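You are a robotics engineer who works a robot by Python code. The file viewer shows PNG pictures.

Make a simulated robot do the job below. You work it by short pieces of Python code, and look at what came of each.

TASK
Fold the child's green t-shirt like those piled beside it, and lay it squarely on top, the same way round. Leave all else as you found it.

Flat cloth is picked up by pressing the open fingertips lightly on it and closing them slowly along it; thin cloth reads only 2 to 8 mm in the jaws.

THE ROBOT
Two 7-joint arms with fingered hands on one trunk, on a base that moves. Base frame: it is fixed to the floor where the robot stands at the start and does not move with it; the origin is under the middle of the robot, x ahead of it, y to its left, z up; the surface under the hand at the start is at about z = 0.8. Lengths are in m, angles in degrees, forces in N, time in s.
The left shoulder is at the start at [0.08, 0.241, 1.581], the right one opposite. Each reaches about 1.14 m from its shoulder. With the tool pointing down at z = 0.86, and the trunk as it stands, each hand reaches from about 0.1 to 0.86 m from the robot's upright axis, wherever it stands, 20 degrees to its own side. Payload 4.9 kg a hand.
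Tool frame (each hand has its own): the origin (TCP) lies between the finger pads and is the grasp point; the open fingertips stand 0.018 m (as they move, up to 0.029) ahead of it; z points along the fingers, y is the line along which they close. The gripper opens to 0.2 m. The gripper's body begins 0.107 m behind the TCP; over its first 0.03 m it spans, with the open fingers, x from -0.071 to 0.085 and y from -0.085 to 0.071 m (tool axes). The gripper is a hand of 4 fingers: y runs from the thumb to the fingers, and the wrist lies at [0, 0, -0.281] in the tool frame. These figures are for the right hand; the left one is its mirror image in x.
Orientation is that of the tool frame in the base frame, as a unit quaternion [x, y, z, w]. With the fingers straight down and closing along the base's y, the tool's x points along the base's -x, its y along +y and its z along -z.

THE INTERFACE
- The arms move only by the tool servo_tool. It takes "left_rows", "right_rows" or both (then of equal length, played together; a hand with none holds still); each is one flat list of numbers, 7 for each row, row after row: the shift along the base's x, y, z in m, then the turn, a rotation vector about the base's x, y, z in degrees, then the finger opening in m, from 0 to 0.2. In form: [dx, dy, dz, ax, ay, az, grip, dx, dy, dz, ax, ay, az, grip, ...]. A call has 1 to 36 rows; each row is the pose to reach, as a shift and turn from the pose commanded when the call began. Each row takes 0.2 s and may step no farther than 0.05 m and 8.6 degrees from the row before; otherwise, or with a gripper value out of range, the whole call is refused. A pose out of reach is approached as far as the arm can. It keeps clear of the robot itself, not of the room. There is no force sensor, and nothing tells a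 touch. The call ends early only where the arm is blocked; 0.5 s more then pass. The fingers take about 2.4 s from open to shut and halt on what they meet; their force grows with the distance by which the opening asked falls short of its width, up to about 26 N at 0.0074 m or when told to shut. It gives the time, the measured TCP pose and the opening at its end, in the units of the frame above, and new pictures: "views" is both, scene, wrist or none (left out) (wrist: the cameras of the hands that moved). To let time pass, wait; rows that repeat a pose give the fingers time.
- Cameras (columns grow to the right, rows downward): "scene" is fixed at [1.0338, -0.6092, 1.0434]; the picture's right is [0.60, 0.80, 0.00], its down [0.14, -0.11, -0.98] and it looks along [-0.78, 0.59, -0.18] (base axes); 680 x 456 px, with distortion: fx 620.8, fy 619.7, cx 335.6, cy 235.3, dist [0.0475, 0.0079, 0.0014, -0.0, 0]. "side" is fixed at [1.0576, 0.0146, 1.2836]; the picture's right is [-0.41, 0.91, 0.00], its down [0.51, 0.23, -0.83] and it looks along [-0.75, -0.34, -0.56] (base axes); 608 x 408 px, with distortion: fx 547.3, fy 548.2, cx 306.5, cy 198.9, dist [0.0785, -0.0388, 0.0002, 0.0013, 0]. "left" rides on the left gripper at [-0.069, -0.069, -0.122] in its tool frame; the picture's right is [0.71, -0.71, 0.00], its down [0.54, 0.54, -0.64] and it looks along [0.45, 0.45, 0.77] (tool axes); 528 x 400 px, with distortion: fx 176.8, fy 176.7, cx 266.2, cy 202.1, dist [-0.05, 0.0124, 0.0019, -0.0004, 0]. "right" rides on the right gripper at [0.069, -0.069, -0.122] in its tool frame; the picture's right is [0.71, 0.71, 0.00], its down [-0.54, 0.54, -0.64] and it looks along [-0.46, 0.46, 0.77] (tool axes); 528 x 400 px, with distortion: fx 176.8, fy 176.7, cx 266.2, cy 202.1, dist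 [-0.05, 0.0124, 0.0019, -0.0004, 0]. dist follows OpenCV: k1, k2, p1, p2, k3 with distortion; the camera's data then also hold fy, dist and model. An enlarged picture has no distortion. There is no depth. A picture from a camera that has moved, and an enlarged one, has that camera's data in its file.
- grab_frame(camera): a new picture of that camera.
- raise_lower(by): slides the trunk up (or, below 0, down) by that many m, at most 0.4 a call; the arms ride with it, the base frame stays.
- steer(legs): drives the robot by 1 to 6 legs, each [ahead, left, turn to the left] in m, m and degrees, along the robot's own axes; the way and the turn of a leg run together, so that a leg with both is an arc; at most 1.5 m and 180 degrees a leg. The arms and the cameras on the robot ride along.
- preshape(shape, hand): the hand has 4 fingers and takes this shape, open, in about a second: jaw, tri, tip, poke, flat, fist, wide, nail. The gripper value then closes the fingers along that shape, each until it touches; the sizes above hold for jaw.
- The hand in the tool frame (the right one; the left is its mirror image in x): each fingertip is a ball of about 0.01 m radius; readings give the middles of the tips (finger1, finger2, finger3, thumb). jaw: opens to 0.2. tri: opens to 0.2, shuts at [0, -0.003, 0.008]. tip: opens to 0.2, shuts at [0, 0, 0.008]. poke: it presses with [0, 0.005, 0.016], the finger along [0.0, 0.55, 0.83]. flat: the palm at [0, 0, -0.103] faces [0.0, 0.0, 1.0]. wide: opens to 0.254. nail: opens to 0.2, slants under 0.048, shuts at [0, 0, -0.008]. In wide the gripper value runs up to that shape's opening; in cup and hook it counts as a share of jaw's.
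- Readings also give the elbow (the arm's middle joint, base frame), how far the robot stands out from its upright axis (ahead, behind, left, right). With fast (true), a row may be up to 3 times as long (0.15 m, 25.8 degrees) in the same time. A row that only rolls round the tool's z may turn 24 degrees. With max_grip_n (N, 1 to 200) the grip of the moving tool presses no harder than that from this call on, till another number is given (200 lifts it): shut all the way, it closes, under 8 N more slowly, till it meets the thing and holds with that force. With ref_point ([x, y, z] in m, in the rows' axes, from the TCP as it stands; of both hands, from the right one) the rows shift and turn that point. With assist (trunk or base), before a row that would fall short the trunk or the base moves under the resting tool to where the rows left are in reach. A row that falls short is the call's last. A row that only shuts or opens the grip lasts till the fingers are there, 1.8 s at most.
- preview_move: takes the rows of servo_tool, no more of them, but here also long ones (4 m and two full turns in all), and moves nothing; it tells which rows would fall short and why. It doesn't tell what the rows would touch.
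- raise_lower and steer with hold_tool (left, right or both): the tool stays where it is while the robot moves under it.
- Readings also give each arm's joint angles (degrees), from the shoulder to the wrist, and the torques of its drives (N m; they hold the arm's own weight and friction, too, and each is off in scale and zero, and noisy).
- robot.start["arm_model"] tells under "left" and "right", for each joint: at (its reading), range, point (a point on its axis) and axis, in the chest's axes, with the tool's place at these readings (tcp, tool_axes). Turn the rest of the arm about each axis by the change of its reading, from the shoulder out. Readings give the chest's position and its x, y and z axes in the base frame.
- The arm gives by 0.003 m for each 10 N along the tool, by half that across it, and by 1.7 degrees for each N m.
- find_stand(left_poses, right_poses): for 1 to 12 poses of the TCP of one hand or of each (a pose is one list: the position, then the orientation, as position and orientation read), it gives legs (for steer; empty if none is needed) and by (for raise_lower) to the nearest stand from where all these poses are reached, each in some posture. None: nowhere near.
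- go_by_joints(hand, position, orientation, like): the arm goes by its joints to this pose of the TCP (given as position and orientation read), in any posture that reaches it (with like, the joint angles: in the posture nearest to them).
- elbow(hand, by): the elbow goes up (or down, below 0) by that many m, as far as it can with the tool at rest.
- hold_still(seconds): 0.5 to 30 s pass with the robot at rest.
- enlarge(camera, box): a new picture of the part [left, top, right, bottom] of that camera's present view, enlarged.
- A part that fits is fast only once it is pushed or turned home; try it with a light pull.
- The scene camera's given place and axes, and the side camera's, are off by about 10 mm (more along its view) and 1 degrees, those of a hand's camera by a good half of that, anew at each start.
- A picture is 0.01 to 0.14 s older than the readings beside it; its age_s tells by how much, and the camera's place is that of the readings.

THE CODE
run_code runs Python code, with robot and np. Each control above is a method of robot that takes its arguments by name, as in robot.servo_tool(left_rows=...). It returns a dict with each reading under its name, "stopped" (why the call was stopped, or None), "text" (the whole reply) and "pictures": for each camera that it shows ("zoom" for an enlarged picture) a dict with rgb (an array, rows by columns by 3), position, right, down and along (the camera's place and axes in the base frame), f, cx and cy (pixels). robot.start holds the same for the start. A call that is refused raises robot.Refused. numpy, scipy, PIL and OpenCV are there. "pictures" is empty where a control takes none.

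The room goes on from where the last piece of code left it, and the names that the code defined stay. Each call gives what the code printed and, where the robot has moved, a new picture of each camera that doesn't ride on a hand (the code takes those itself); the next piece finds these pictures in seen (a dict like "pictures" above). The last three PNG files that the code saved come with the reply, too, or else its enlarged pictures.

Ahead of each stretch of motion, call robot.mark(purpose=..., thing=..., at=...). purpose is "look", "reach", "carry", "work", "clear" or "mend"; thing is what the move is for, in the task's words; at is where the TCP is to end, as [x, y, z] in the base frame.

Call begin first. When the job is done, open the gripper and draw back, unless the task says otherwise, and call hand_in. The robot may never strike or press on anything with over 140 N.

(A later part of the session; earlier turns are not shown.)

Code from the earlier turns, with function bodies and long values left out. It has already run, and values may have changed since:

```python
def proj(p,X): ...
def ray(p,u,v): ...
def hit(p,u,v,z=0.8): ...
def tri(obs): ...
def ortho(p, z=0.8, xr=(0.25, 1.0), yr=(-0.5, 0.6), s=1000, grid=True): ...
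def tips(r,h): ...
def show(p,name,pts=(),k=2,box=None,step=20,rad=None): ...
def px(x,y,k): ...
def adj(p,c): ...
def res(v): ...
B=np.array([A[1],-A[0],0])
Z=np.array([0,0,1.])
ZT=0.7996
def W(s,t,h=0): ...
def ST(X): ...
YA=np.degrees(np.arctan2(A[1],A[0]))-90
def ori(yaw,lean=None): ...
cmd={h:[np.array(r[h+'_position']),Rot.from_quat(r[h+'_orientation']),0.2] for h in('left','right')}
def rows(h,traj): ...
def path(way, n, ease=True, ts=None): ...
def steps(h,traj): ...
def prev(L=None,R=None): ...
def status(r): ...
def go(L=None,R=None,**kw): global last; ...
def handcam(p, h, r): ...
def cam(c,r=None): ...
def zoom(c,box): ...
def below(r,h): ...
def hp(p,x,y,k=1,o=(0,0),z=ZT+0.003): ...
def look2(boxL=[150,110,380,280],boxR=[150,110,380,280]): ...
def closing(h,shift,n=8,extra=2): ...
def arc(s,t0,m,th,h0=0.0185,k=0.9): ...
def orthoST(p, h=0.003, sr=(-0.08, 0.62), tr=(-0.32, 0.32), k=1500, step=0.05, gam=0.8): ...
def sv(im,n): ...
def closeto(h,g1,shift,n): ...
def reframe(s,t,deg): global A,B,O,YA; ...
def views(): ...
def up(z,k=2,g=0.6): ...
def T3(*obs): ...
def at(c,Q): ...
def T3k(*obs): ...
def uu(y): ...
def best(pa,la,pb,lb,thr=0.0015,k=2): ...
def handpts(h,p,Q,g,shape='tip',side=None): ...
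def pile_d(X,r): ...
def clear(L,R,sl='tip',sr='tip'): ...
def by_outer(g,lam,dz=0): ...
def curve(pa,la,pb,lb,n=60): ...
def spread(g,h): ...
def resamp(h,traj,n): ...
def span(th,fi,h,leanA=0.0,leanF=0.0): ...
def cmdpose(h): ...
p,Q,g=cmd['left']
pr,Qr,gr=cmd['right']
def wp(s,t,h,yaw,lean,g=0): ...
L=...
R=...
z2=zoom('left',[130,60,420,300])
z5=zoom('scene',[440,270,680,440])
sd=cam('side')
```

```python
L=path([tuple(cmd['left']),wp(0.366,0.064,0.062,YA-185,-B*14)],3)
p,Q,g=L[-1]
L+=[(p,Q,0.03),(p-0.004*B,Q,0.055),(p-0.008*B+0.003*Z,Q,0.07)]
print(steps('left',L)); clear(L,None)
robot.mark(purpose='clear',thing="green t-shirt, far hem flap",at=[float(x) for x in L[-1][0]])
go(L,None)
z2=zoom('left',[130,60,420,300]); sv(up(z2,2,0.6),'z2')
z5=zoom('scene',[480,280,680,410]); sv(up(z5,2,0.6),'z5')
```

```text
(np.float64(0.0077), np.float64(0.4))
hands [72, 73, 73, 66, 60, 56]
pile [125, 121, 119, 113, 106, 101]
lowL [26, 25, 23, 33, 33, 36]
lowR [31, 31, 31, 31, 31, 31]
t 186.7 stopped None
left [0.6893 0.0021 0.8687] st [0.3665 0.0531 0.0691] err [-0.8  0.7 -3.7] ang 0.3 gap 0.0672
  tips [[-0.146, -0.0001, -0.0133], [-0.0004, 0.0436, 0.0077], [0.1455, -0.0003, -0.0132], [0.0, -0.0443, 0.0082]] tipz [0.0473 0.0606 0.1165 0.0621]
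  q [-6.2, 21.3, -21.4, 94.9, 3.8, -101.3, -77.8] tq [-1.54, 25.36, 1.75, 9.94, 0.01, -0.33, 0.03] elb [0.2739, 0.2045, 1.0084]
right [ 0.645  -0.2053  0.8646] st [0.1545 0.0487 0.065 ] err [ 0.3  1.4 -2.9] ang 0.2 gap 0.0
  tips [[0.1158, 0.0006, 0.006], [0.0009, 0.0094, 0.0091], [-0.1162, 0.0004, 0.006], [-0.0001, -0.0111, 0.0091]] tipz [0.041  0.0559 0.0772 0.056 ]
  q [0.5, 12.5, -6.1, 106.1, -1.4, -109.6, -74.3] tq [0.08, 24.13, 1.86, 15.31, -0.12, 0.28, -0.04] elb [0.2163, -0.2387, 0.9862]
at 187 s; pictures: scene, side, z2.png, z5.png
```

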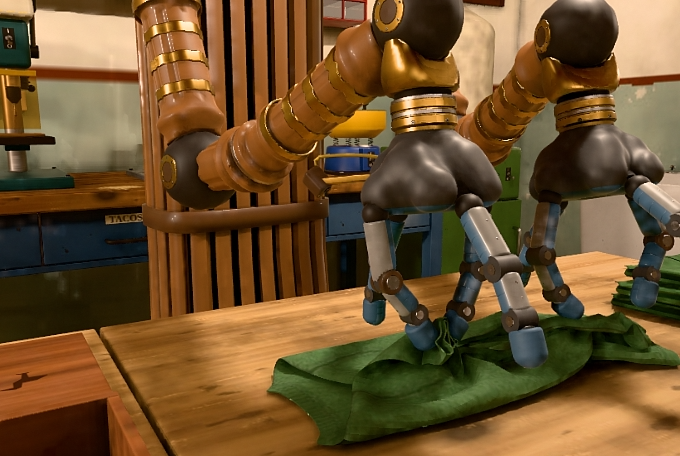

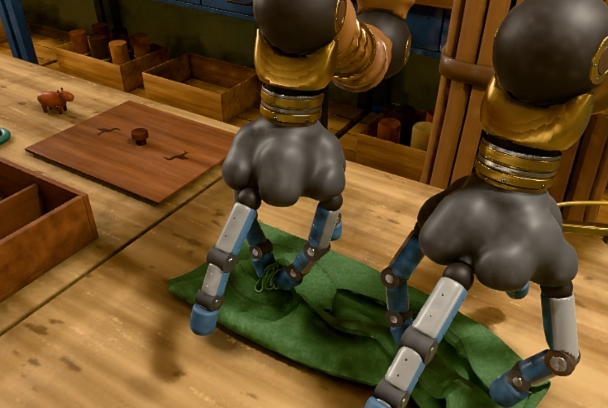

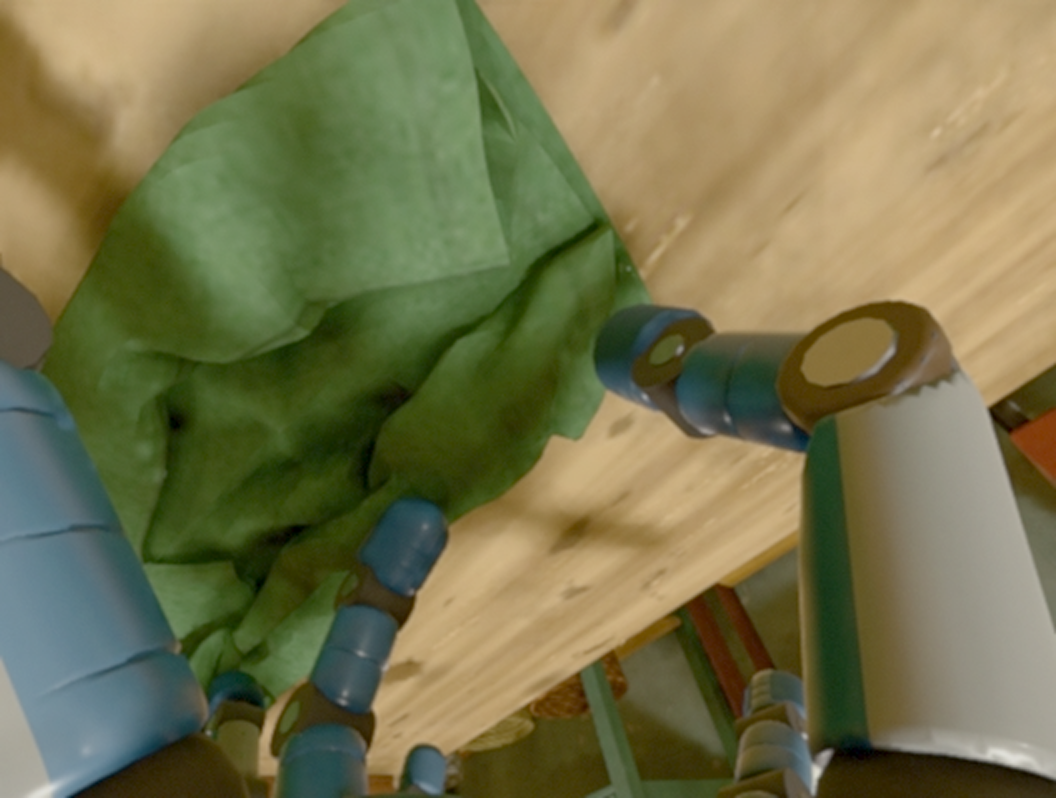

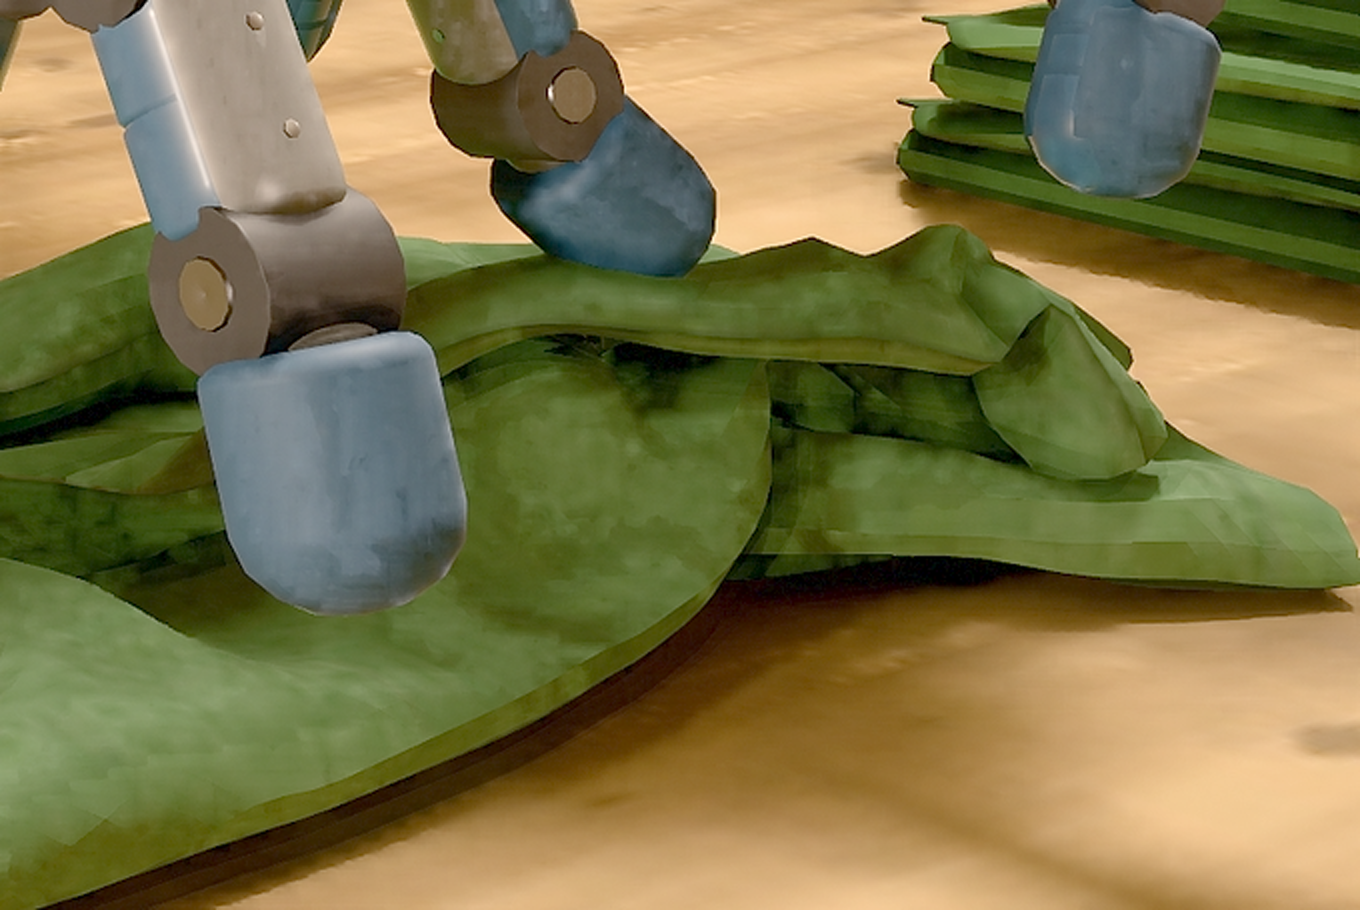

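```python
z4=zoom('side',[300,270,560,408]); sv(up(z4,2,0.6),'z4')
z3=zoom('right',[270,110,420,260]); sv(up(z3,2,0.6),'z3')
z6=zoom('left',[200,110,330,250]); sv(up(z6,2,0.5),'z6')
```

```text
at 187 s; pictures: z4.png, z3.png, z6.png
```

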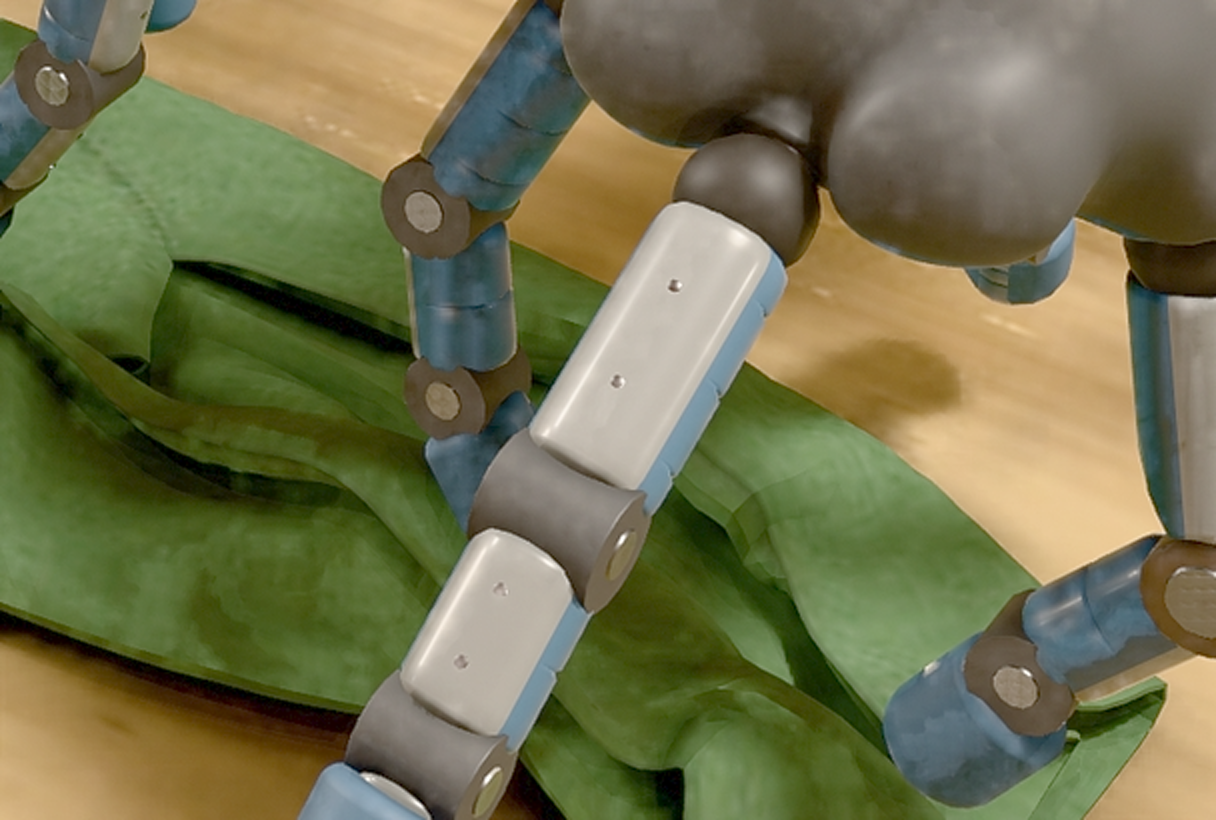

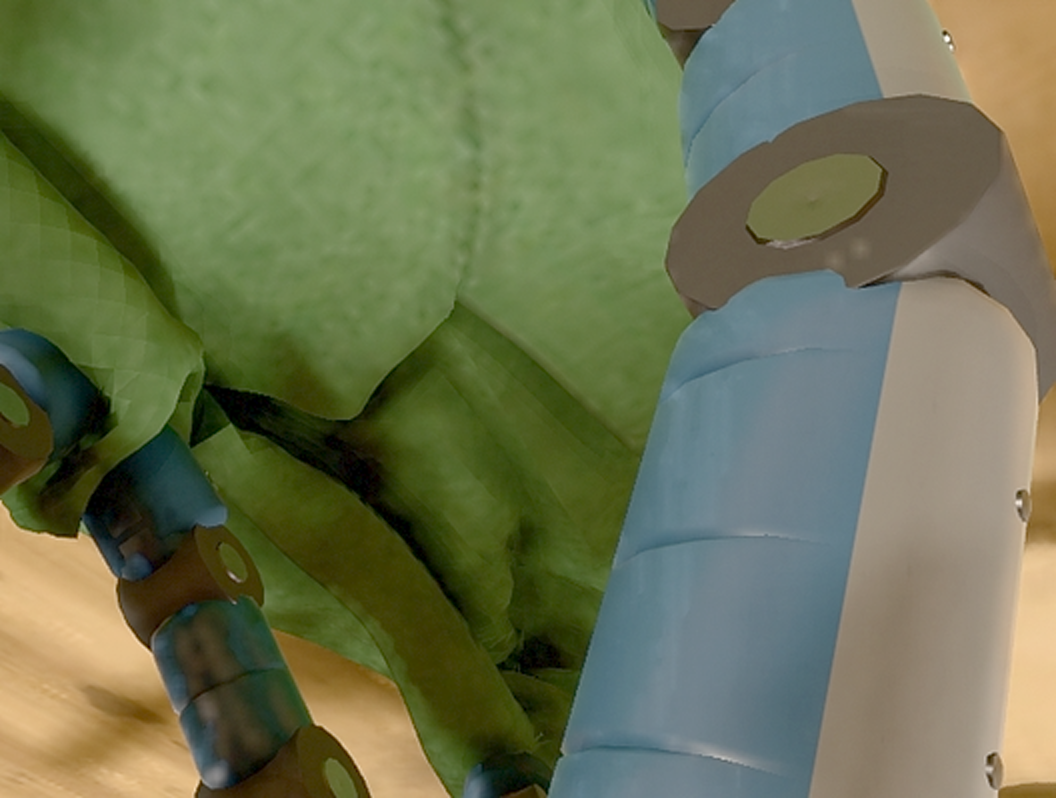

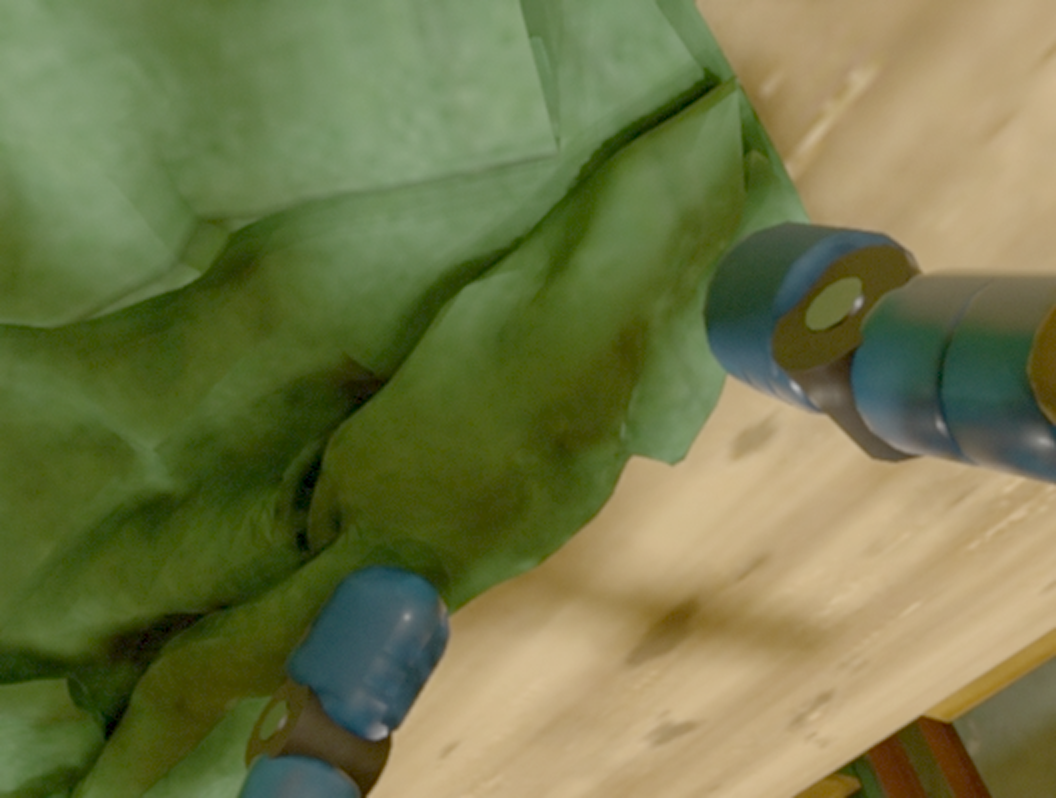

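```python
print('foot',T3k((z6,678,463,2),(z5,1358,570,2)))
print('hook hem corner',T3k((z6,737,85,2),(z5,1130,350,2)))
print('lip end',T3k((z4,683,768,2),(z5,980,372,2)))
print('lip'); curve(z4,[(350,490),(420,570),(560,705),(600,750),(650,768)],z5,[(420,400),(450,375),(500,345),(560,337),(700,352),(850,362),(985,372)])
print('ridge'); curve(z5,[(600,262),(740,257),(815,240),(950,225),(1040,290)],z4,[(350,425),(420,440),(560,500),(640,570),(700,625),(750,665),(850,715),(890,750)])
print('inner edge'); curve(z6,[(737,85),(600,155),(460,290),(380,385),(315,470)],z4,[(350,425),(420,440),(560,500),(640,570),(700,625),(750,665),(850,715),(890,750),(980,830)])
print('corner'); curve(z6,[(625,440),(640,350),(600,505),(540,565)],z5,[(850,362),(985,372),(1000,440),(1060,475),(1120,478),(1165,430),(1140,385),(1050,310)])
print('near corner',T3k((z2,508,264,2),(z4,1065,745,2)), ST(hit(z4,*px(1165,685,2),ZT+0.01)))
```

```text
foot (array([0.3628, 0.1243, 0.0178]), [0.0144, 0.0144])
hook hem corner (array([0.4258, 0.0531, 0.0207]), [0.0028, 0.0028])
lip end (array([0.3705, 0.0723, 0.0324]), [0.0, 0.0])
lip
(350, 490) [502. 345.] (array([0.2862, 0.0585, 0.0452]), [0.0001, 0.0001])
(420, 570) [669. 349.] (array([0.3085, 0.0686, 0.0445]), [0.0001, 0.0001])
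(560, 705) [896. 365.] (array([0.3455, 0.0777, 0.0389]), [0.0001, 0.0001])
(600, 750) [975. 371.] (array([0.3565, 0.0823, 0.038 ]), [0.0001, 0.0001])
(650, 768) [985. 372.] (array([0.3654, 0.0774, 0.0346]), [0.0003, 0.0003])
ridge
(600, 262) [571. 510.] (array([0.3277, 0.037 , 0.0458]), [0.0003, 0.0003])
(740, 257) [653. 582.] (array([0.3496, 0.0443, 0.0455]), [0.0002, 0.0002])
(815, 240) [685. 611.] (array([0.3587, 0.0502, 0.0487]), [0.0002, 0.0002])
(950, 225) [791. 685.] (array([0.383 , 0.0549, 0.0488]), [0.0, 0.0])
(1040, 290) [890. 750.] (array([0.4043, 0.0523, 0.037 ]), [0.0033, 0.0033])
inner edge
(737, 85) [980. 830.] (array([0.4238, 0.0471, 0.0261]), [0.0009, 0.0009])
(600, 155) [893. 753.] (array([0.4029, 0.038 , 0.0241]), [0.0004, 0.0004])
(460, 290) [751. 666.] (array([0.3705, 0.0343, 0.0241]), [0.0001, 0.0001])
(380, 385) [663. 591.] (array([0.3487, 0.0314, 0.0294]), [0.0001, 0.0001])
(315, 470) [586. 522.] (array([0.329 , 0.0292, 0.0353]), [0.0004, 0.0004])
corner
(625, 440) [985. 372.] (array([0.3652, 0.0772, 0.0348]), [0.0, 0.0])
(640, 350) [1023.  453.] (array([0.3765, 0.0761, 0.0197]), [0.0002, 0.0002])
(600, 505) [946. 369.] (array([0.3514, 0.0817, 0.0388]), [0.0002, 0.0002])
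(540, 565) [850. 362.] (array([0.3334, 0.0798, 0.0421]), [0.0002, 0.0002])
near corner (array([0.4176, 0.0245, 0.0392]), [0.0137, 0.0137]) [ 0.44288018 -0.02412723  0.01      ]
at 187 s; pictures: none, as the robot has not moved
```

```python
robot.mark(purpose='clear',thing="green t-shirt, far hem flap",at=[float(x) for x in cmd['left'][0]+0.08*Z])
r=robot.raise_lower(by=0.08,hold_tool='right'); last=r
cmd['left'][0]=cmd['left'][0]+0.08*Z
status(r); print(r['chest position'])
cl=cam('left'); sv(up(cl,2,0.6),'z2')
z4=zoom('side',[140,220,608,408]); sv(up(z4,2,0.6),'z4')
z5=zoom('scene',[480,280,680,410]); sv(up(z5,2,0.6),'z5')
```

```text
t 188.8 stopped None
left [6.893e-01 2.000e-04 9.473e-01] st [0.3646 0.0535 0.1477] err [-0.8 -1.2 -5.1] ang 0.3 gap 0.0691
  tips [[-0.146, -0.0001, -0.0133], [0.0006, 0.0449, 0.008], [0.1455, -0.0003, -0.0132], [0.0, -0.0443, 0.0082]] tipz [0.1259 0.1391 0.1951 0.1407]
  q [-6.8, 21.3, -20.7, 94.8, 3.6, -101.3, -78.0] tq [-1.34, 25.76, 1.83, 10.53, -0.01, -0.33, 0.06] elb [0.2769, 0.2032, 1.0913]
right [ 0.6445 -0.2055  0.8638] st [0.1542 0.0483 0.0642] err [-0.2  1.2 -3.7] ang 0.2 gap 0.0
  tips [[0.1158, 0.0006, 0.006], [0.0009, 0.0094, 0.0091], [-0.1162, 0.0004, 0.006], [-0.0001, -0.0111, 0.0091]] tipz [0.0402 0.0551 0.0764 0.0552]
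  q [-0.3, 9.4, -5.3, 98.4, -1.8, -98.9, -74.2] tq [0.34, 21.9, 1.58, 16.47, -0.19, 0.07, -0.11] elb [0.1914, -0.2374, 1.0578]
[0.0061, 0.0005, 1.4913]
at 189 s; pictures: scene, side, z2.png, z4.png, z5.png
```

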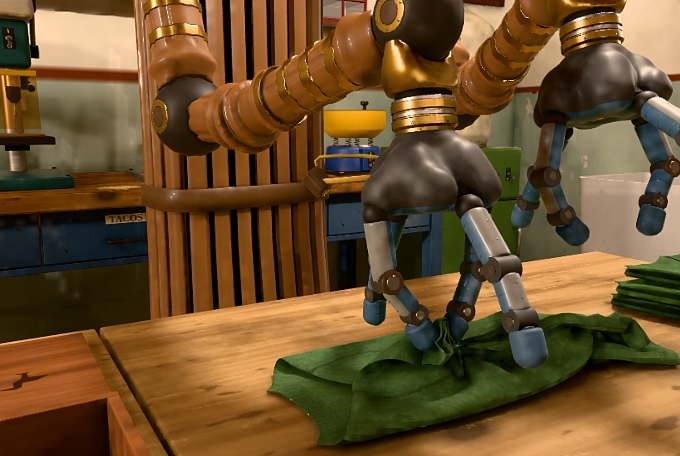

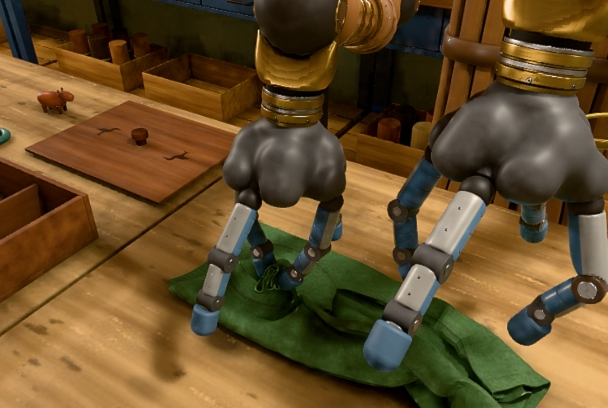

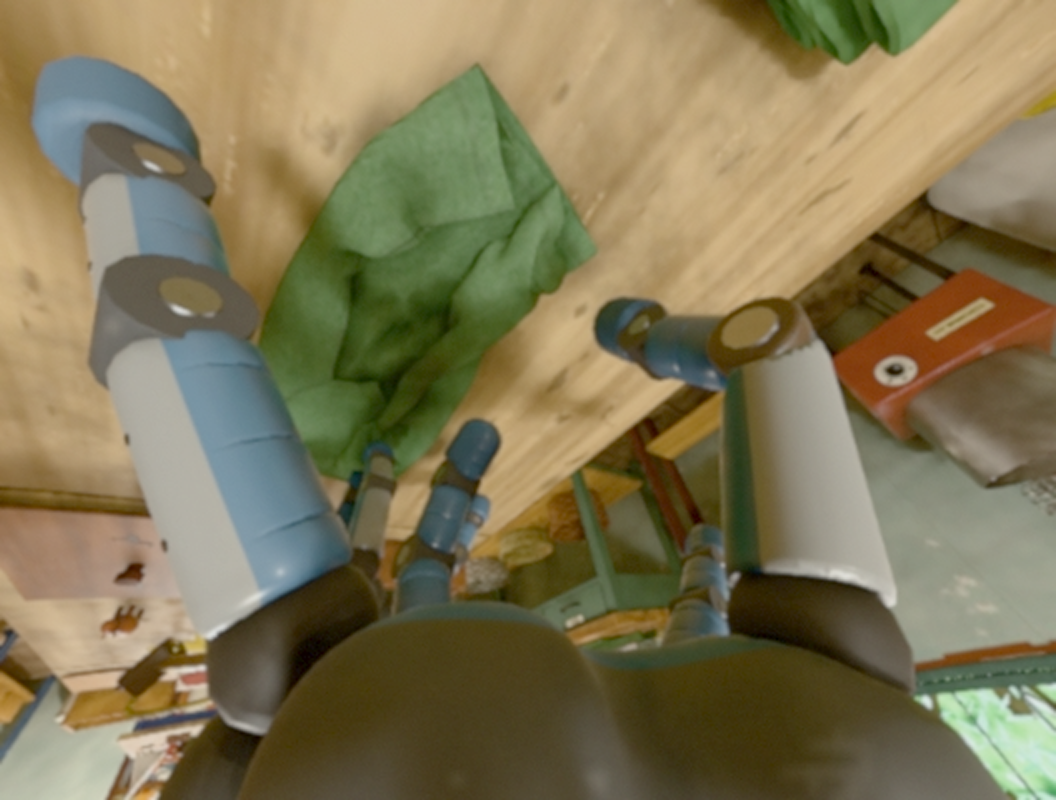

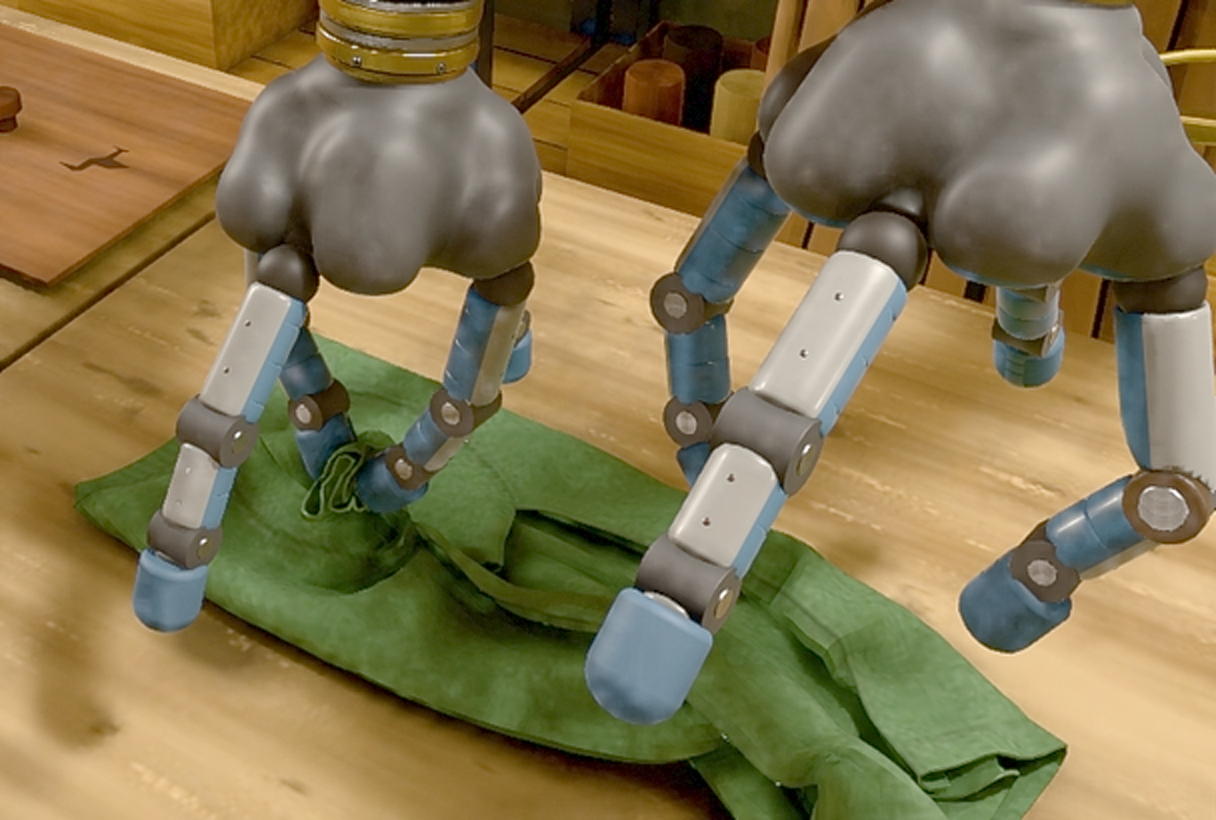

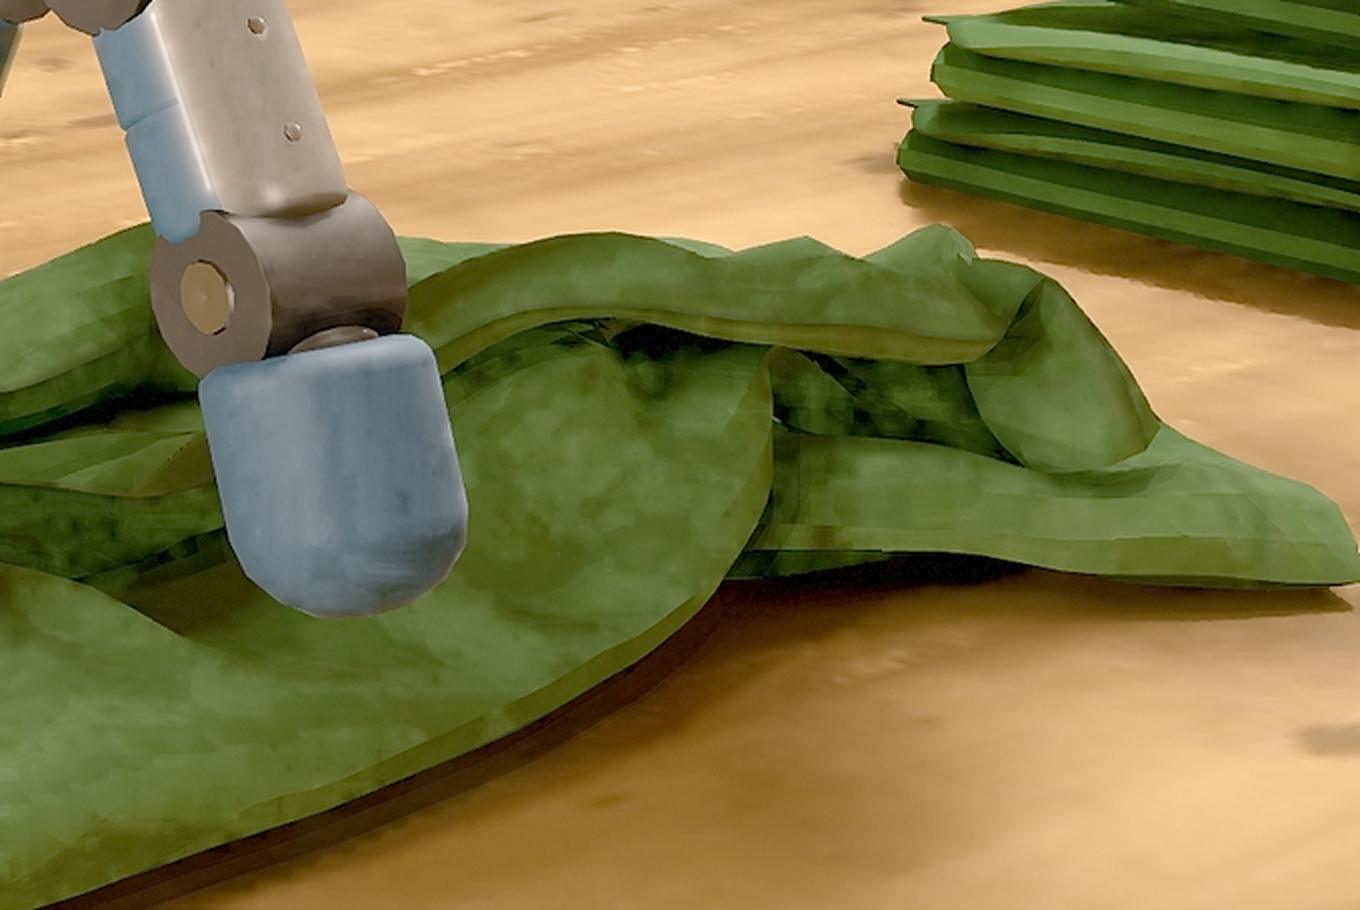

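```python
z6=zoom('left',[150,20,320,190]); sv(up(z6,2,0.55),'z6')
sv(orthoST(z6,h=0.012,sr=(0.2,0.5),tr=(-0.1,0.17),k=3000,step=0.025,gam=0.55),'o2')
print('foot',T3k((cl,597,250,2),(z5,1359,570,2)), ST(hit(cl,*px(597,250,2),ZT+0.006)), ST(hit(cl,*px(478,65,2),ZT+0.01)))
```

```text
foot (array([0.4098, 0.108 , 0.0065]), [0.001, 0.001]) [0.40911977 0.10732836 0.006     ] [ 0.4386166  -0.01813285  0.01      ]
at 189 s; pictures: z6.png, o2.png
```

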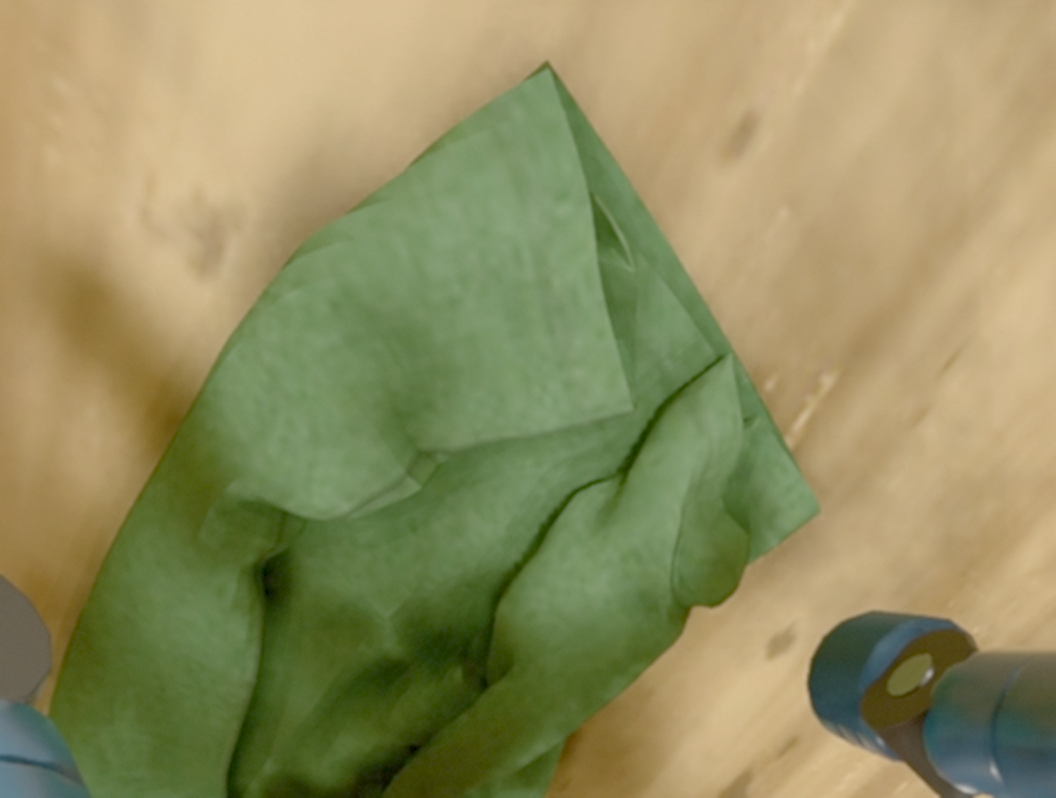

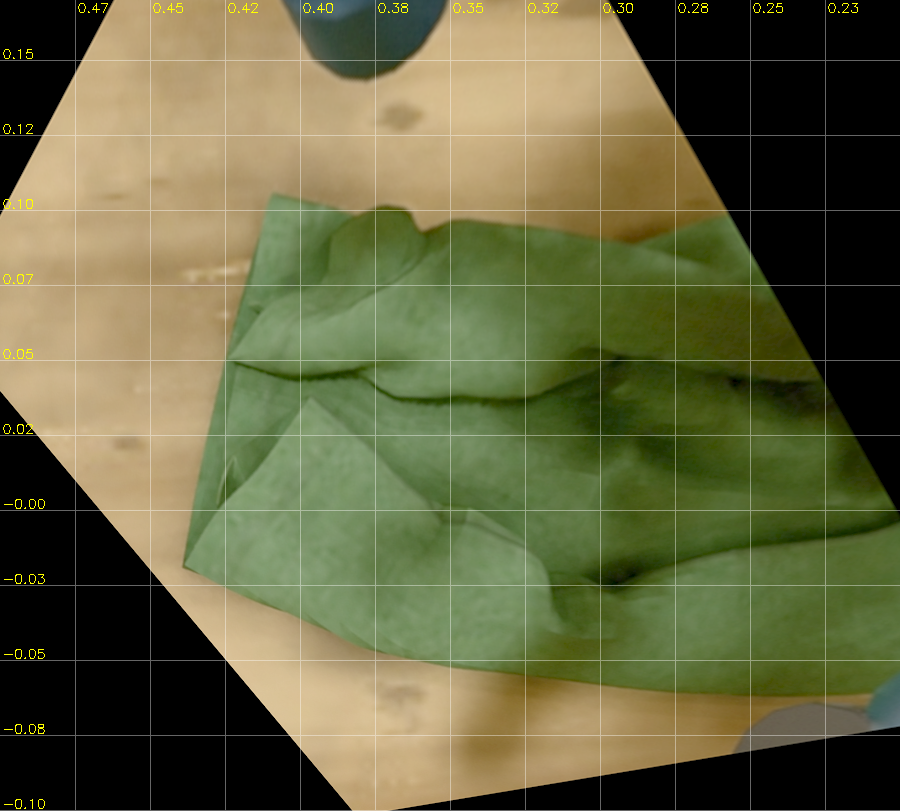

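```python
R=path([tuple(cmd['right']),wp(0.152,0.036,0.052,YA,-B*10)],3)
p,Q,g=R[-1]
R+=[(p,Q,0.03),(p-0.004*B+0.002*Z,Q,0.055),(p-0.004*B+0.012*Z,Q,0.07),(p+0.004*B+0.026*Z,Q,0.07),(p+0.016*B+0.036*Z,ori(YA,-B*6),0.07),(p+0.024*B+0.04*Z,ori(YA,-B*3),0.07)]
L=path([tuple(cmd['left']),wp(0.385,0.06,0.135,YA-135,-B*3,0.09)],9)
print(steps('left',L),steps('right',R)); clear(L,R); prev(L,R)
```

```text
(np.float64(0.0031), np.float64(7.1)) (np.float64(0.0161), np.float64(4.0))
hands [59, 64, 72, 80, 92, 96, 86, 86, 87]
pile [139, 135, 131, 127, 124, 121, 119, 118, 118]
lowL [117, 119, 121, 124, 124, 122, 121, 120, 119]
lowR [28, 24, 21, 33, 35, 45, 59, 74, 78]
every row is in reach
left fingertips at the last pose, as now bent (base frame): [[0.577, -0.063, 0.946], [0.724, -0.018, 0.932], [0.818, 0.101, 0.957], [0.674, 0.055, 0.929]]
right fingertips at the last pose, as now bent (base frame): [[0.541, -0.187, 0.883], [0.655, -0.2, 0.887], [0.768, -0.231, 0.896], [0.653, -0.22, 0.887]]
at 189 s; pictures: scene, side
```

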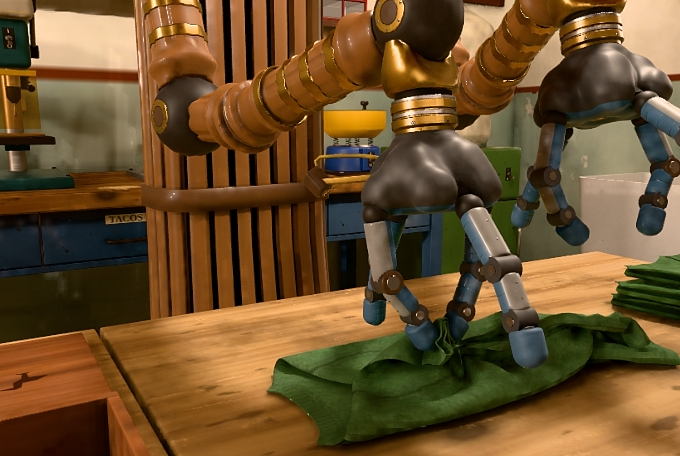

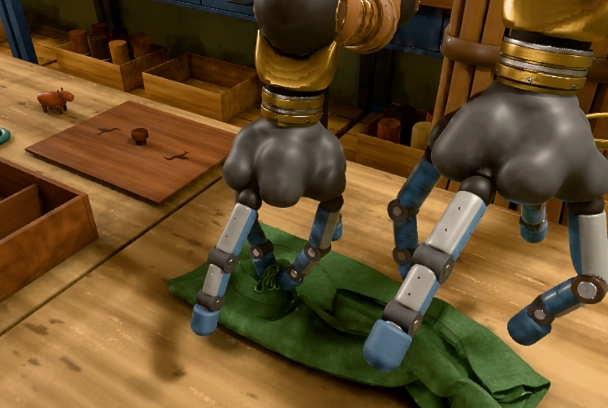

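```python
robot.mark(purpose='clear',thing="green t-shirt, far sleeve",at=[float(x) for x in R[-1][0]])
go(L,R)
z4=zoom('side',[150,200,450,400]); sv(up(z4,2,0.6),'z4')
z5=zoom('scene',[260,270,560,450]); sv(up(z5,2,0.6),'z5')
z3=zoom('right',[150,0,400,260]); sv(up(z3,2,0.6),'z3')
```

```text
t 191.1 stopped None
left [0.6982 0.0182 0.9386] st [0.384  0.0588 0.139 ] err [-1.  -0.9 -4. ] ang 0.4 gap 0.0877
  tips [[-0.146, -0.0001, -0.0133], [-0.0006, 0.055, 0.0092], [0.1455, -0.0003, -0.0132], [-0.0002, -0.0551, 0.0082]] tipz [0.1478 0.1318 0.1566 0.1288]
  q [-13.3, 27.0, -9.5, 84.5, 4.1, -108.2, -32.5] tq [-2.29, 28.87, 0.54, 9.93, 0.19, -0.7, 0.0] elb [0.3098, 0.1789, 1.1116]
right [ 0.6545 -0.209   0.8954] st [0.1526 0.0588 0.0958] err [ 0.3  0.6 -4.1] ang 0.4 gap 0.0706
  tips [[0.1461, -0.0001, -0.0127], [-0.0002, 0.0452, 0.008], [-0.1452, -0.0003, -0.0128], [-0.0004, -0.0445, 0.0086]] tipz [0.1008 0.0877 0.1162 0.0874]
  q [0.0, 15.0, -4.6, 95.9, 0.3, -107.7, -74.3] tq [-0.32, 24.79, 1.76, 16.06, -0.14, 0.13, -0.11] elb [0.2357, -0.2391, 1.0715]
at 191 s; pictures: scene, side, z4.png, z5.png, z3.png
```

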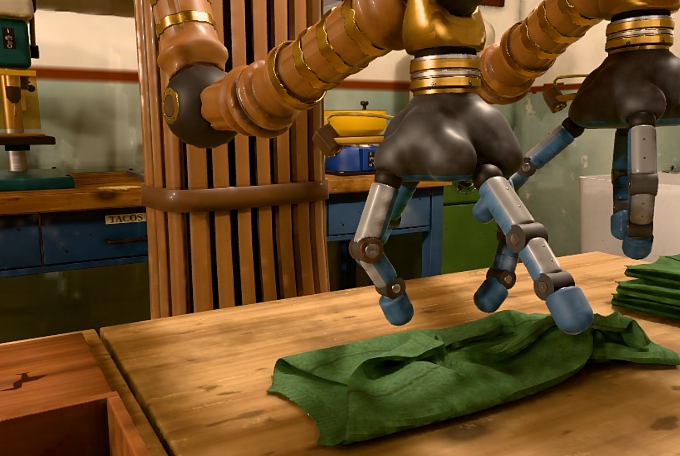

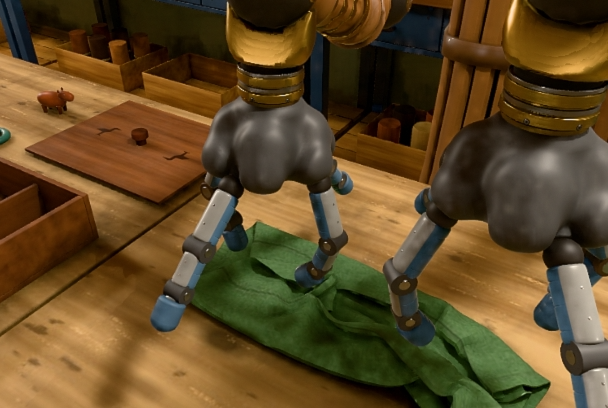

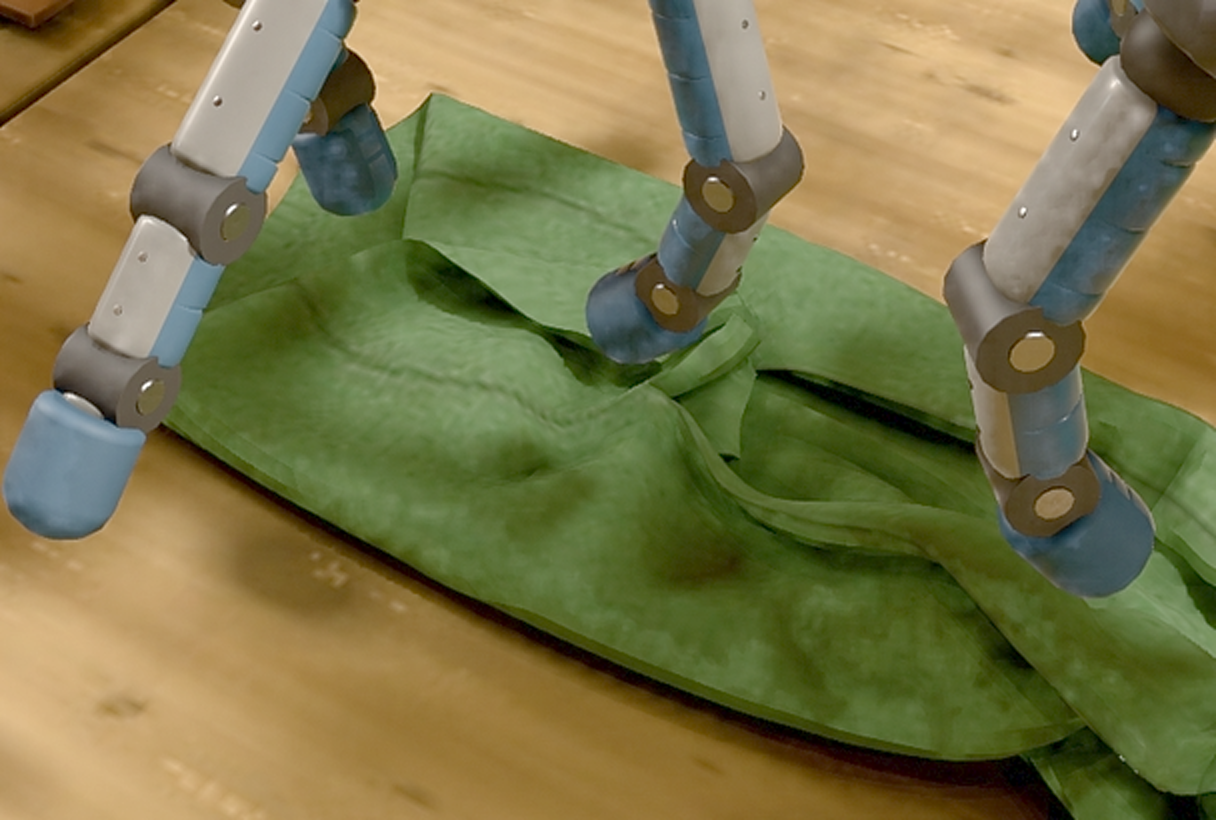

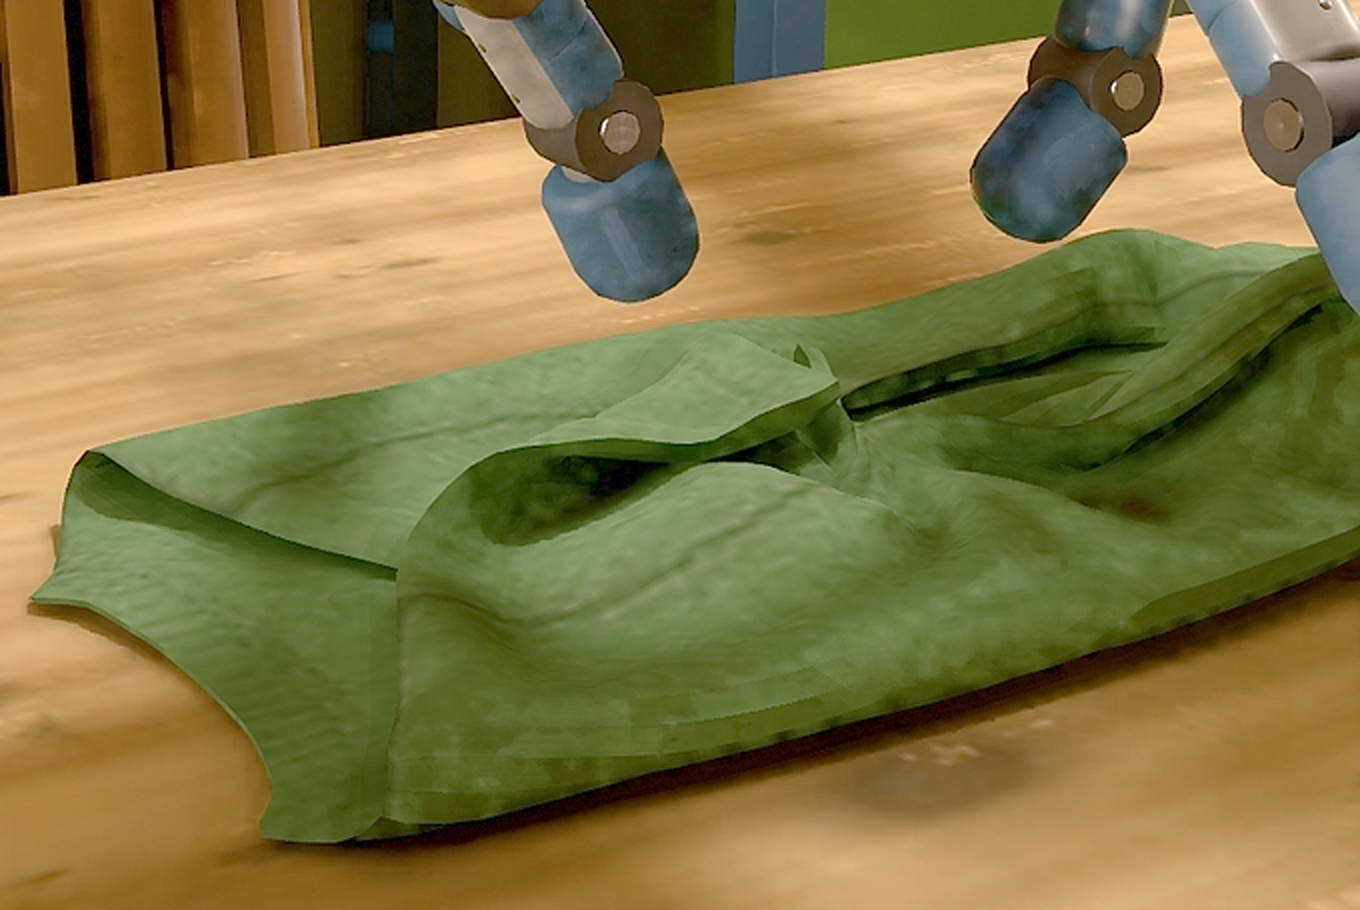

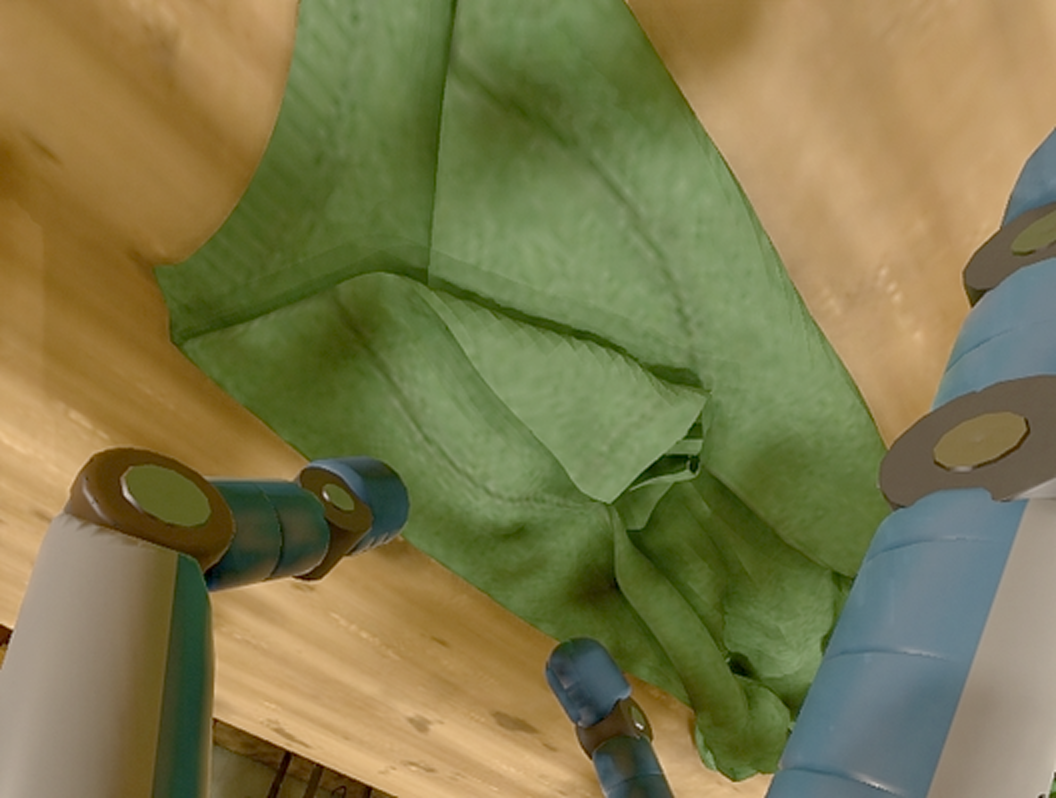

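```python
print('tip',T3k((z3,612,502,2),(z5,838,381,2)),T3k((z3,612,502,2),(z4,648,382,2)))
print('crease end',T3k((z3,708,390,2),(z5,720,335,2)),T3k((z3,708,390,2),(z4,738,293,2)))
print('crease start',T3k((z3,425,283,2),(z4,415,240,2)))
print('edge'); curve(z3,[(470,360),(520,420),(570,475)],z5,[(500,450),(560,438),(640,440),(715,440),(780,408),(838,381)])
for nm,a,b in [('neckF',(158,267),(262,828)),('shF',(175,343),(345,840))]: print(nm,T3k((z3,*a,2),(z5,*b,2)))
print('shN',T3k((z4,432,93,2),(z5,90,452,2)), 'neckN',ST(hit(z5,*px(30,600,2),ZT+0.004)).round(3))
```

```text
tip (array([0.1809, 0.0234, 0.0355]), [0.0004, 0.0004]) (array([0.1856, 0.0264, 0.0263]), [0.0007, 0.0007])
crease end (array([ 0.176 , -0.0212,  0.0308]), [0.0036, 0.0036]) (array([ 0.18  , -0.0246,  0.0185]), [0.0025, 0.0025])
crease start (array([0.0896, 0.0201, 0.0276]), [0.0028, 0.0028])
edge
(470, 360) [565. 438.] (array([0.1104, 0.0258, 0.0353]), [0.0, 0.0])
(520, 420) [678. 440.] (array([0.1362, 0.0285, 0.0313]), [0.0001, 0.0001])
(570, 475) [784. 406.] (array([0.1627, 0.0284, 0.0342]), [0.0001, 0.0001])
neckF (array([0.017 , 0.0881, 0.0024]), [0.0031, 0.0031])
shF (array([0.0286, 0.1042, 0.0058]), [0.0063, 0.0063])
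shN (array([ 0.0379, -0.0546,  0.016 ]), [0.0002, 0.0002]) neckN [ 0.009 -0.014  0.004]
at 191 s; pictures: none, as the robot has not moved
```

```python
def span3(th,fi,leanA=0.0):
    th=W(*th);fi=W(*fi); v=fi-th; n=np.linalg.norm(v); sv_=ST(fi)-ST(th); d=np.degrees(np.arctan2(sv_[1],sv_[0]))
    Q=ori(YA-d,uu(d)*np.degrees(np.arcsin(-v[2]/n))+uu(d-90)*leanA)
    return (at((th+fi)/2,Q),Q,float(max(n-0.02,0)))
n_=uu(65)
R=path([tuple(cmd['right']),wp(0.176,0.046,0.062,YA+20,-n_*3,0.02),wp(0.168,0.022,0.039,YA+22,-n_*3,0.012),wp(0.150,-0.015,0.038,YA+22,-n_*4,0.012),wp(0.130,-0.058,0.036,YA+22,-n_*5,0.012),wp(0.118,-0.082,0.055,YA+22,-n_*6,0.012),wp(0.10,-0.095,0.11,YA+22,-n_*12,0.03)],18,ts=[0,0.25,0.38,0.54,0.72,0.84,1])
wA=span3((0.379,0.022,0.092),(0.331,0.108,0.077))
L=path([tuple(cmd['left']),wp(0.38,0.062,0.128,YA-128,B*1,0.085),wA],18,ts=[0,0.55,1])
print(steps('left',L),steps('right',R)); clear(L,R); prev(L,R)
```

```text
(np.float64(0.0076), np.float64(1.8)) (np.float64(0.0197), np.float64(4.7))
hands [80, 73, 65, 57, 51, 45, 38, 35, 39, 46, 57, 67, 69, 63, 59, 59, 62, 68]
pile [117, 115, 114, 112, 111, 109, 106, 104, 102, 99, 97, 93, 89, 86, 83, 81, 80, 79]
lowL [119, 119, 119, 119, 119, 118, 118, 116, 115, 112, 108, 102, 95, 88, 81, 74, 68, 63]
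lowR [75, 71, 65, 59, 50, 39, 26, 25, 24, 24, 23, 22, 26, 38, 51, 64, 75, 86]
every row is in reach
left fingertips at the last pose, as now bent (base frame): [[0.606, -0.125, 0.901], [0.739, -0.046, 0.871], [0.794, 0.098, 0.9], [0.656, 0.023, 0.888]]
right fingertips at the last pose, as now bent (base frame): [[0.349, -0.26, 0.896], [0.485, -0.187, 0.906], [0.629, -0.205, 0.957], [0.502, -0.275, 0.905]]
at 191 s; pictures: scene, side
```

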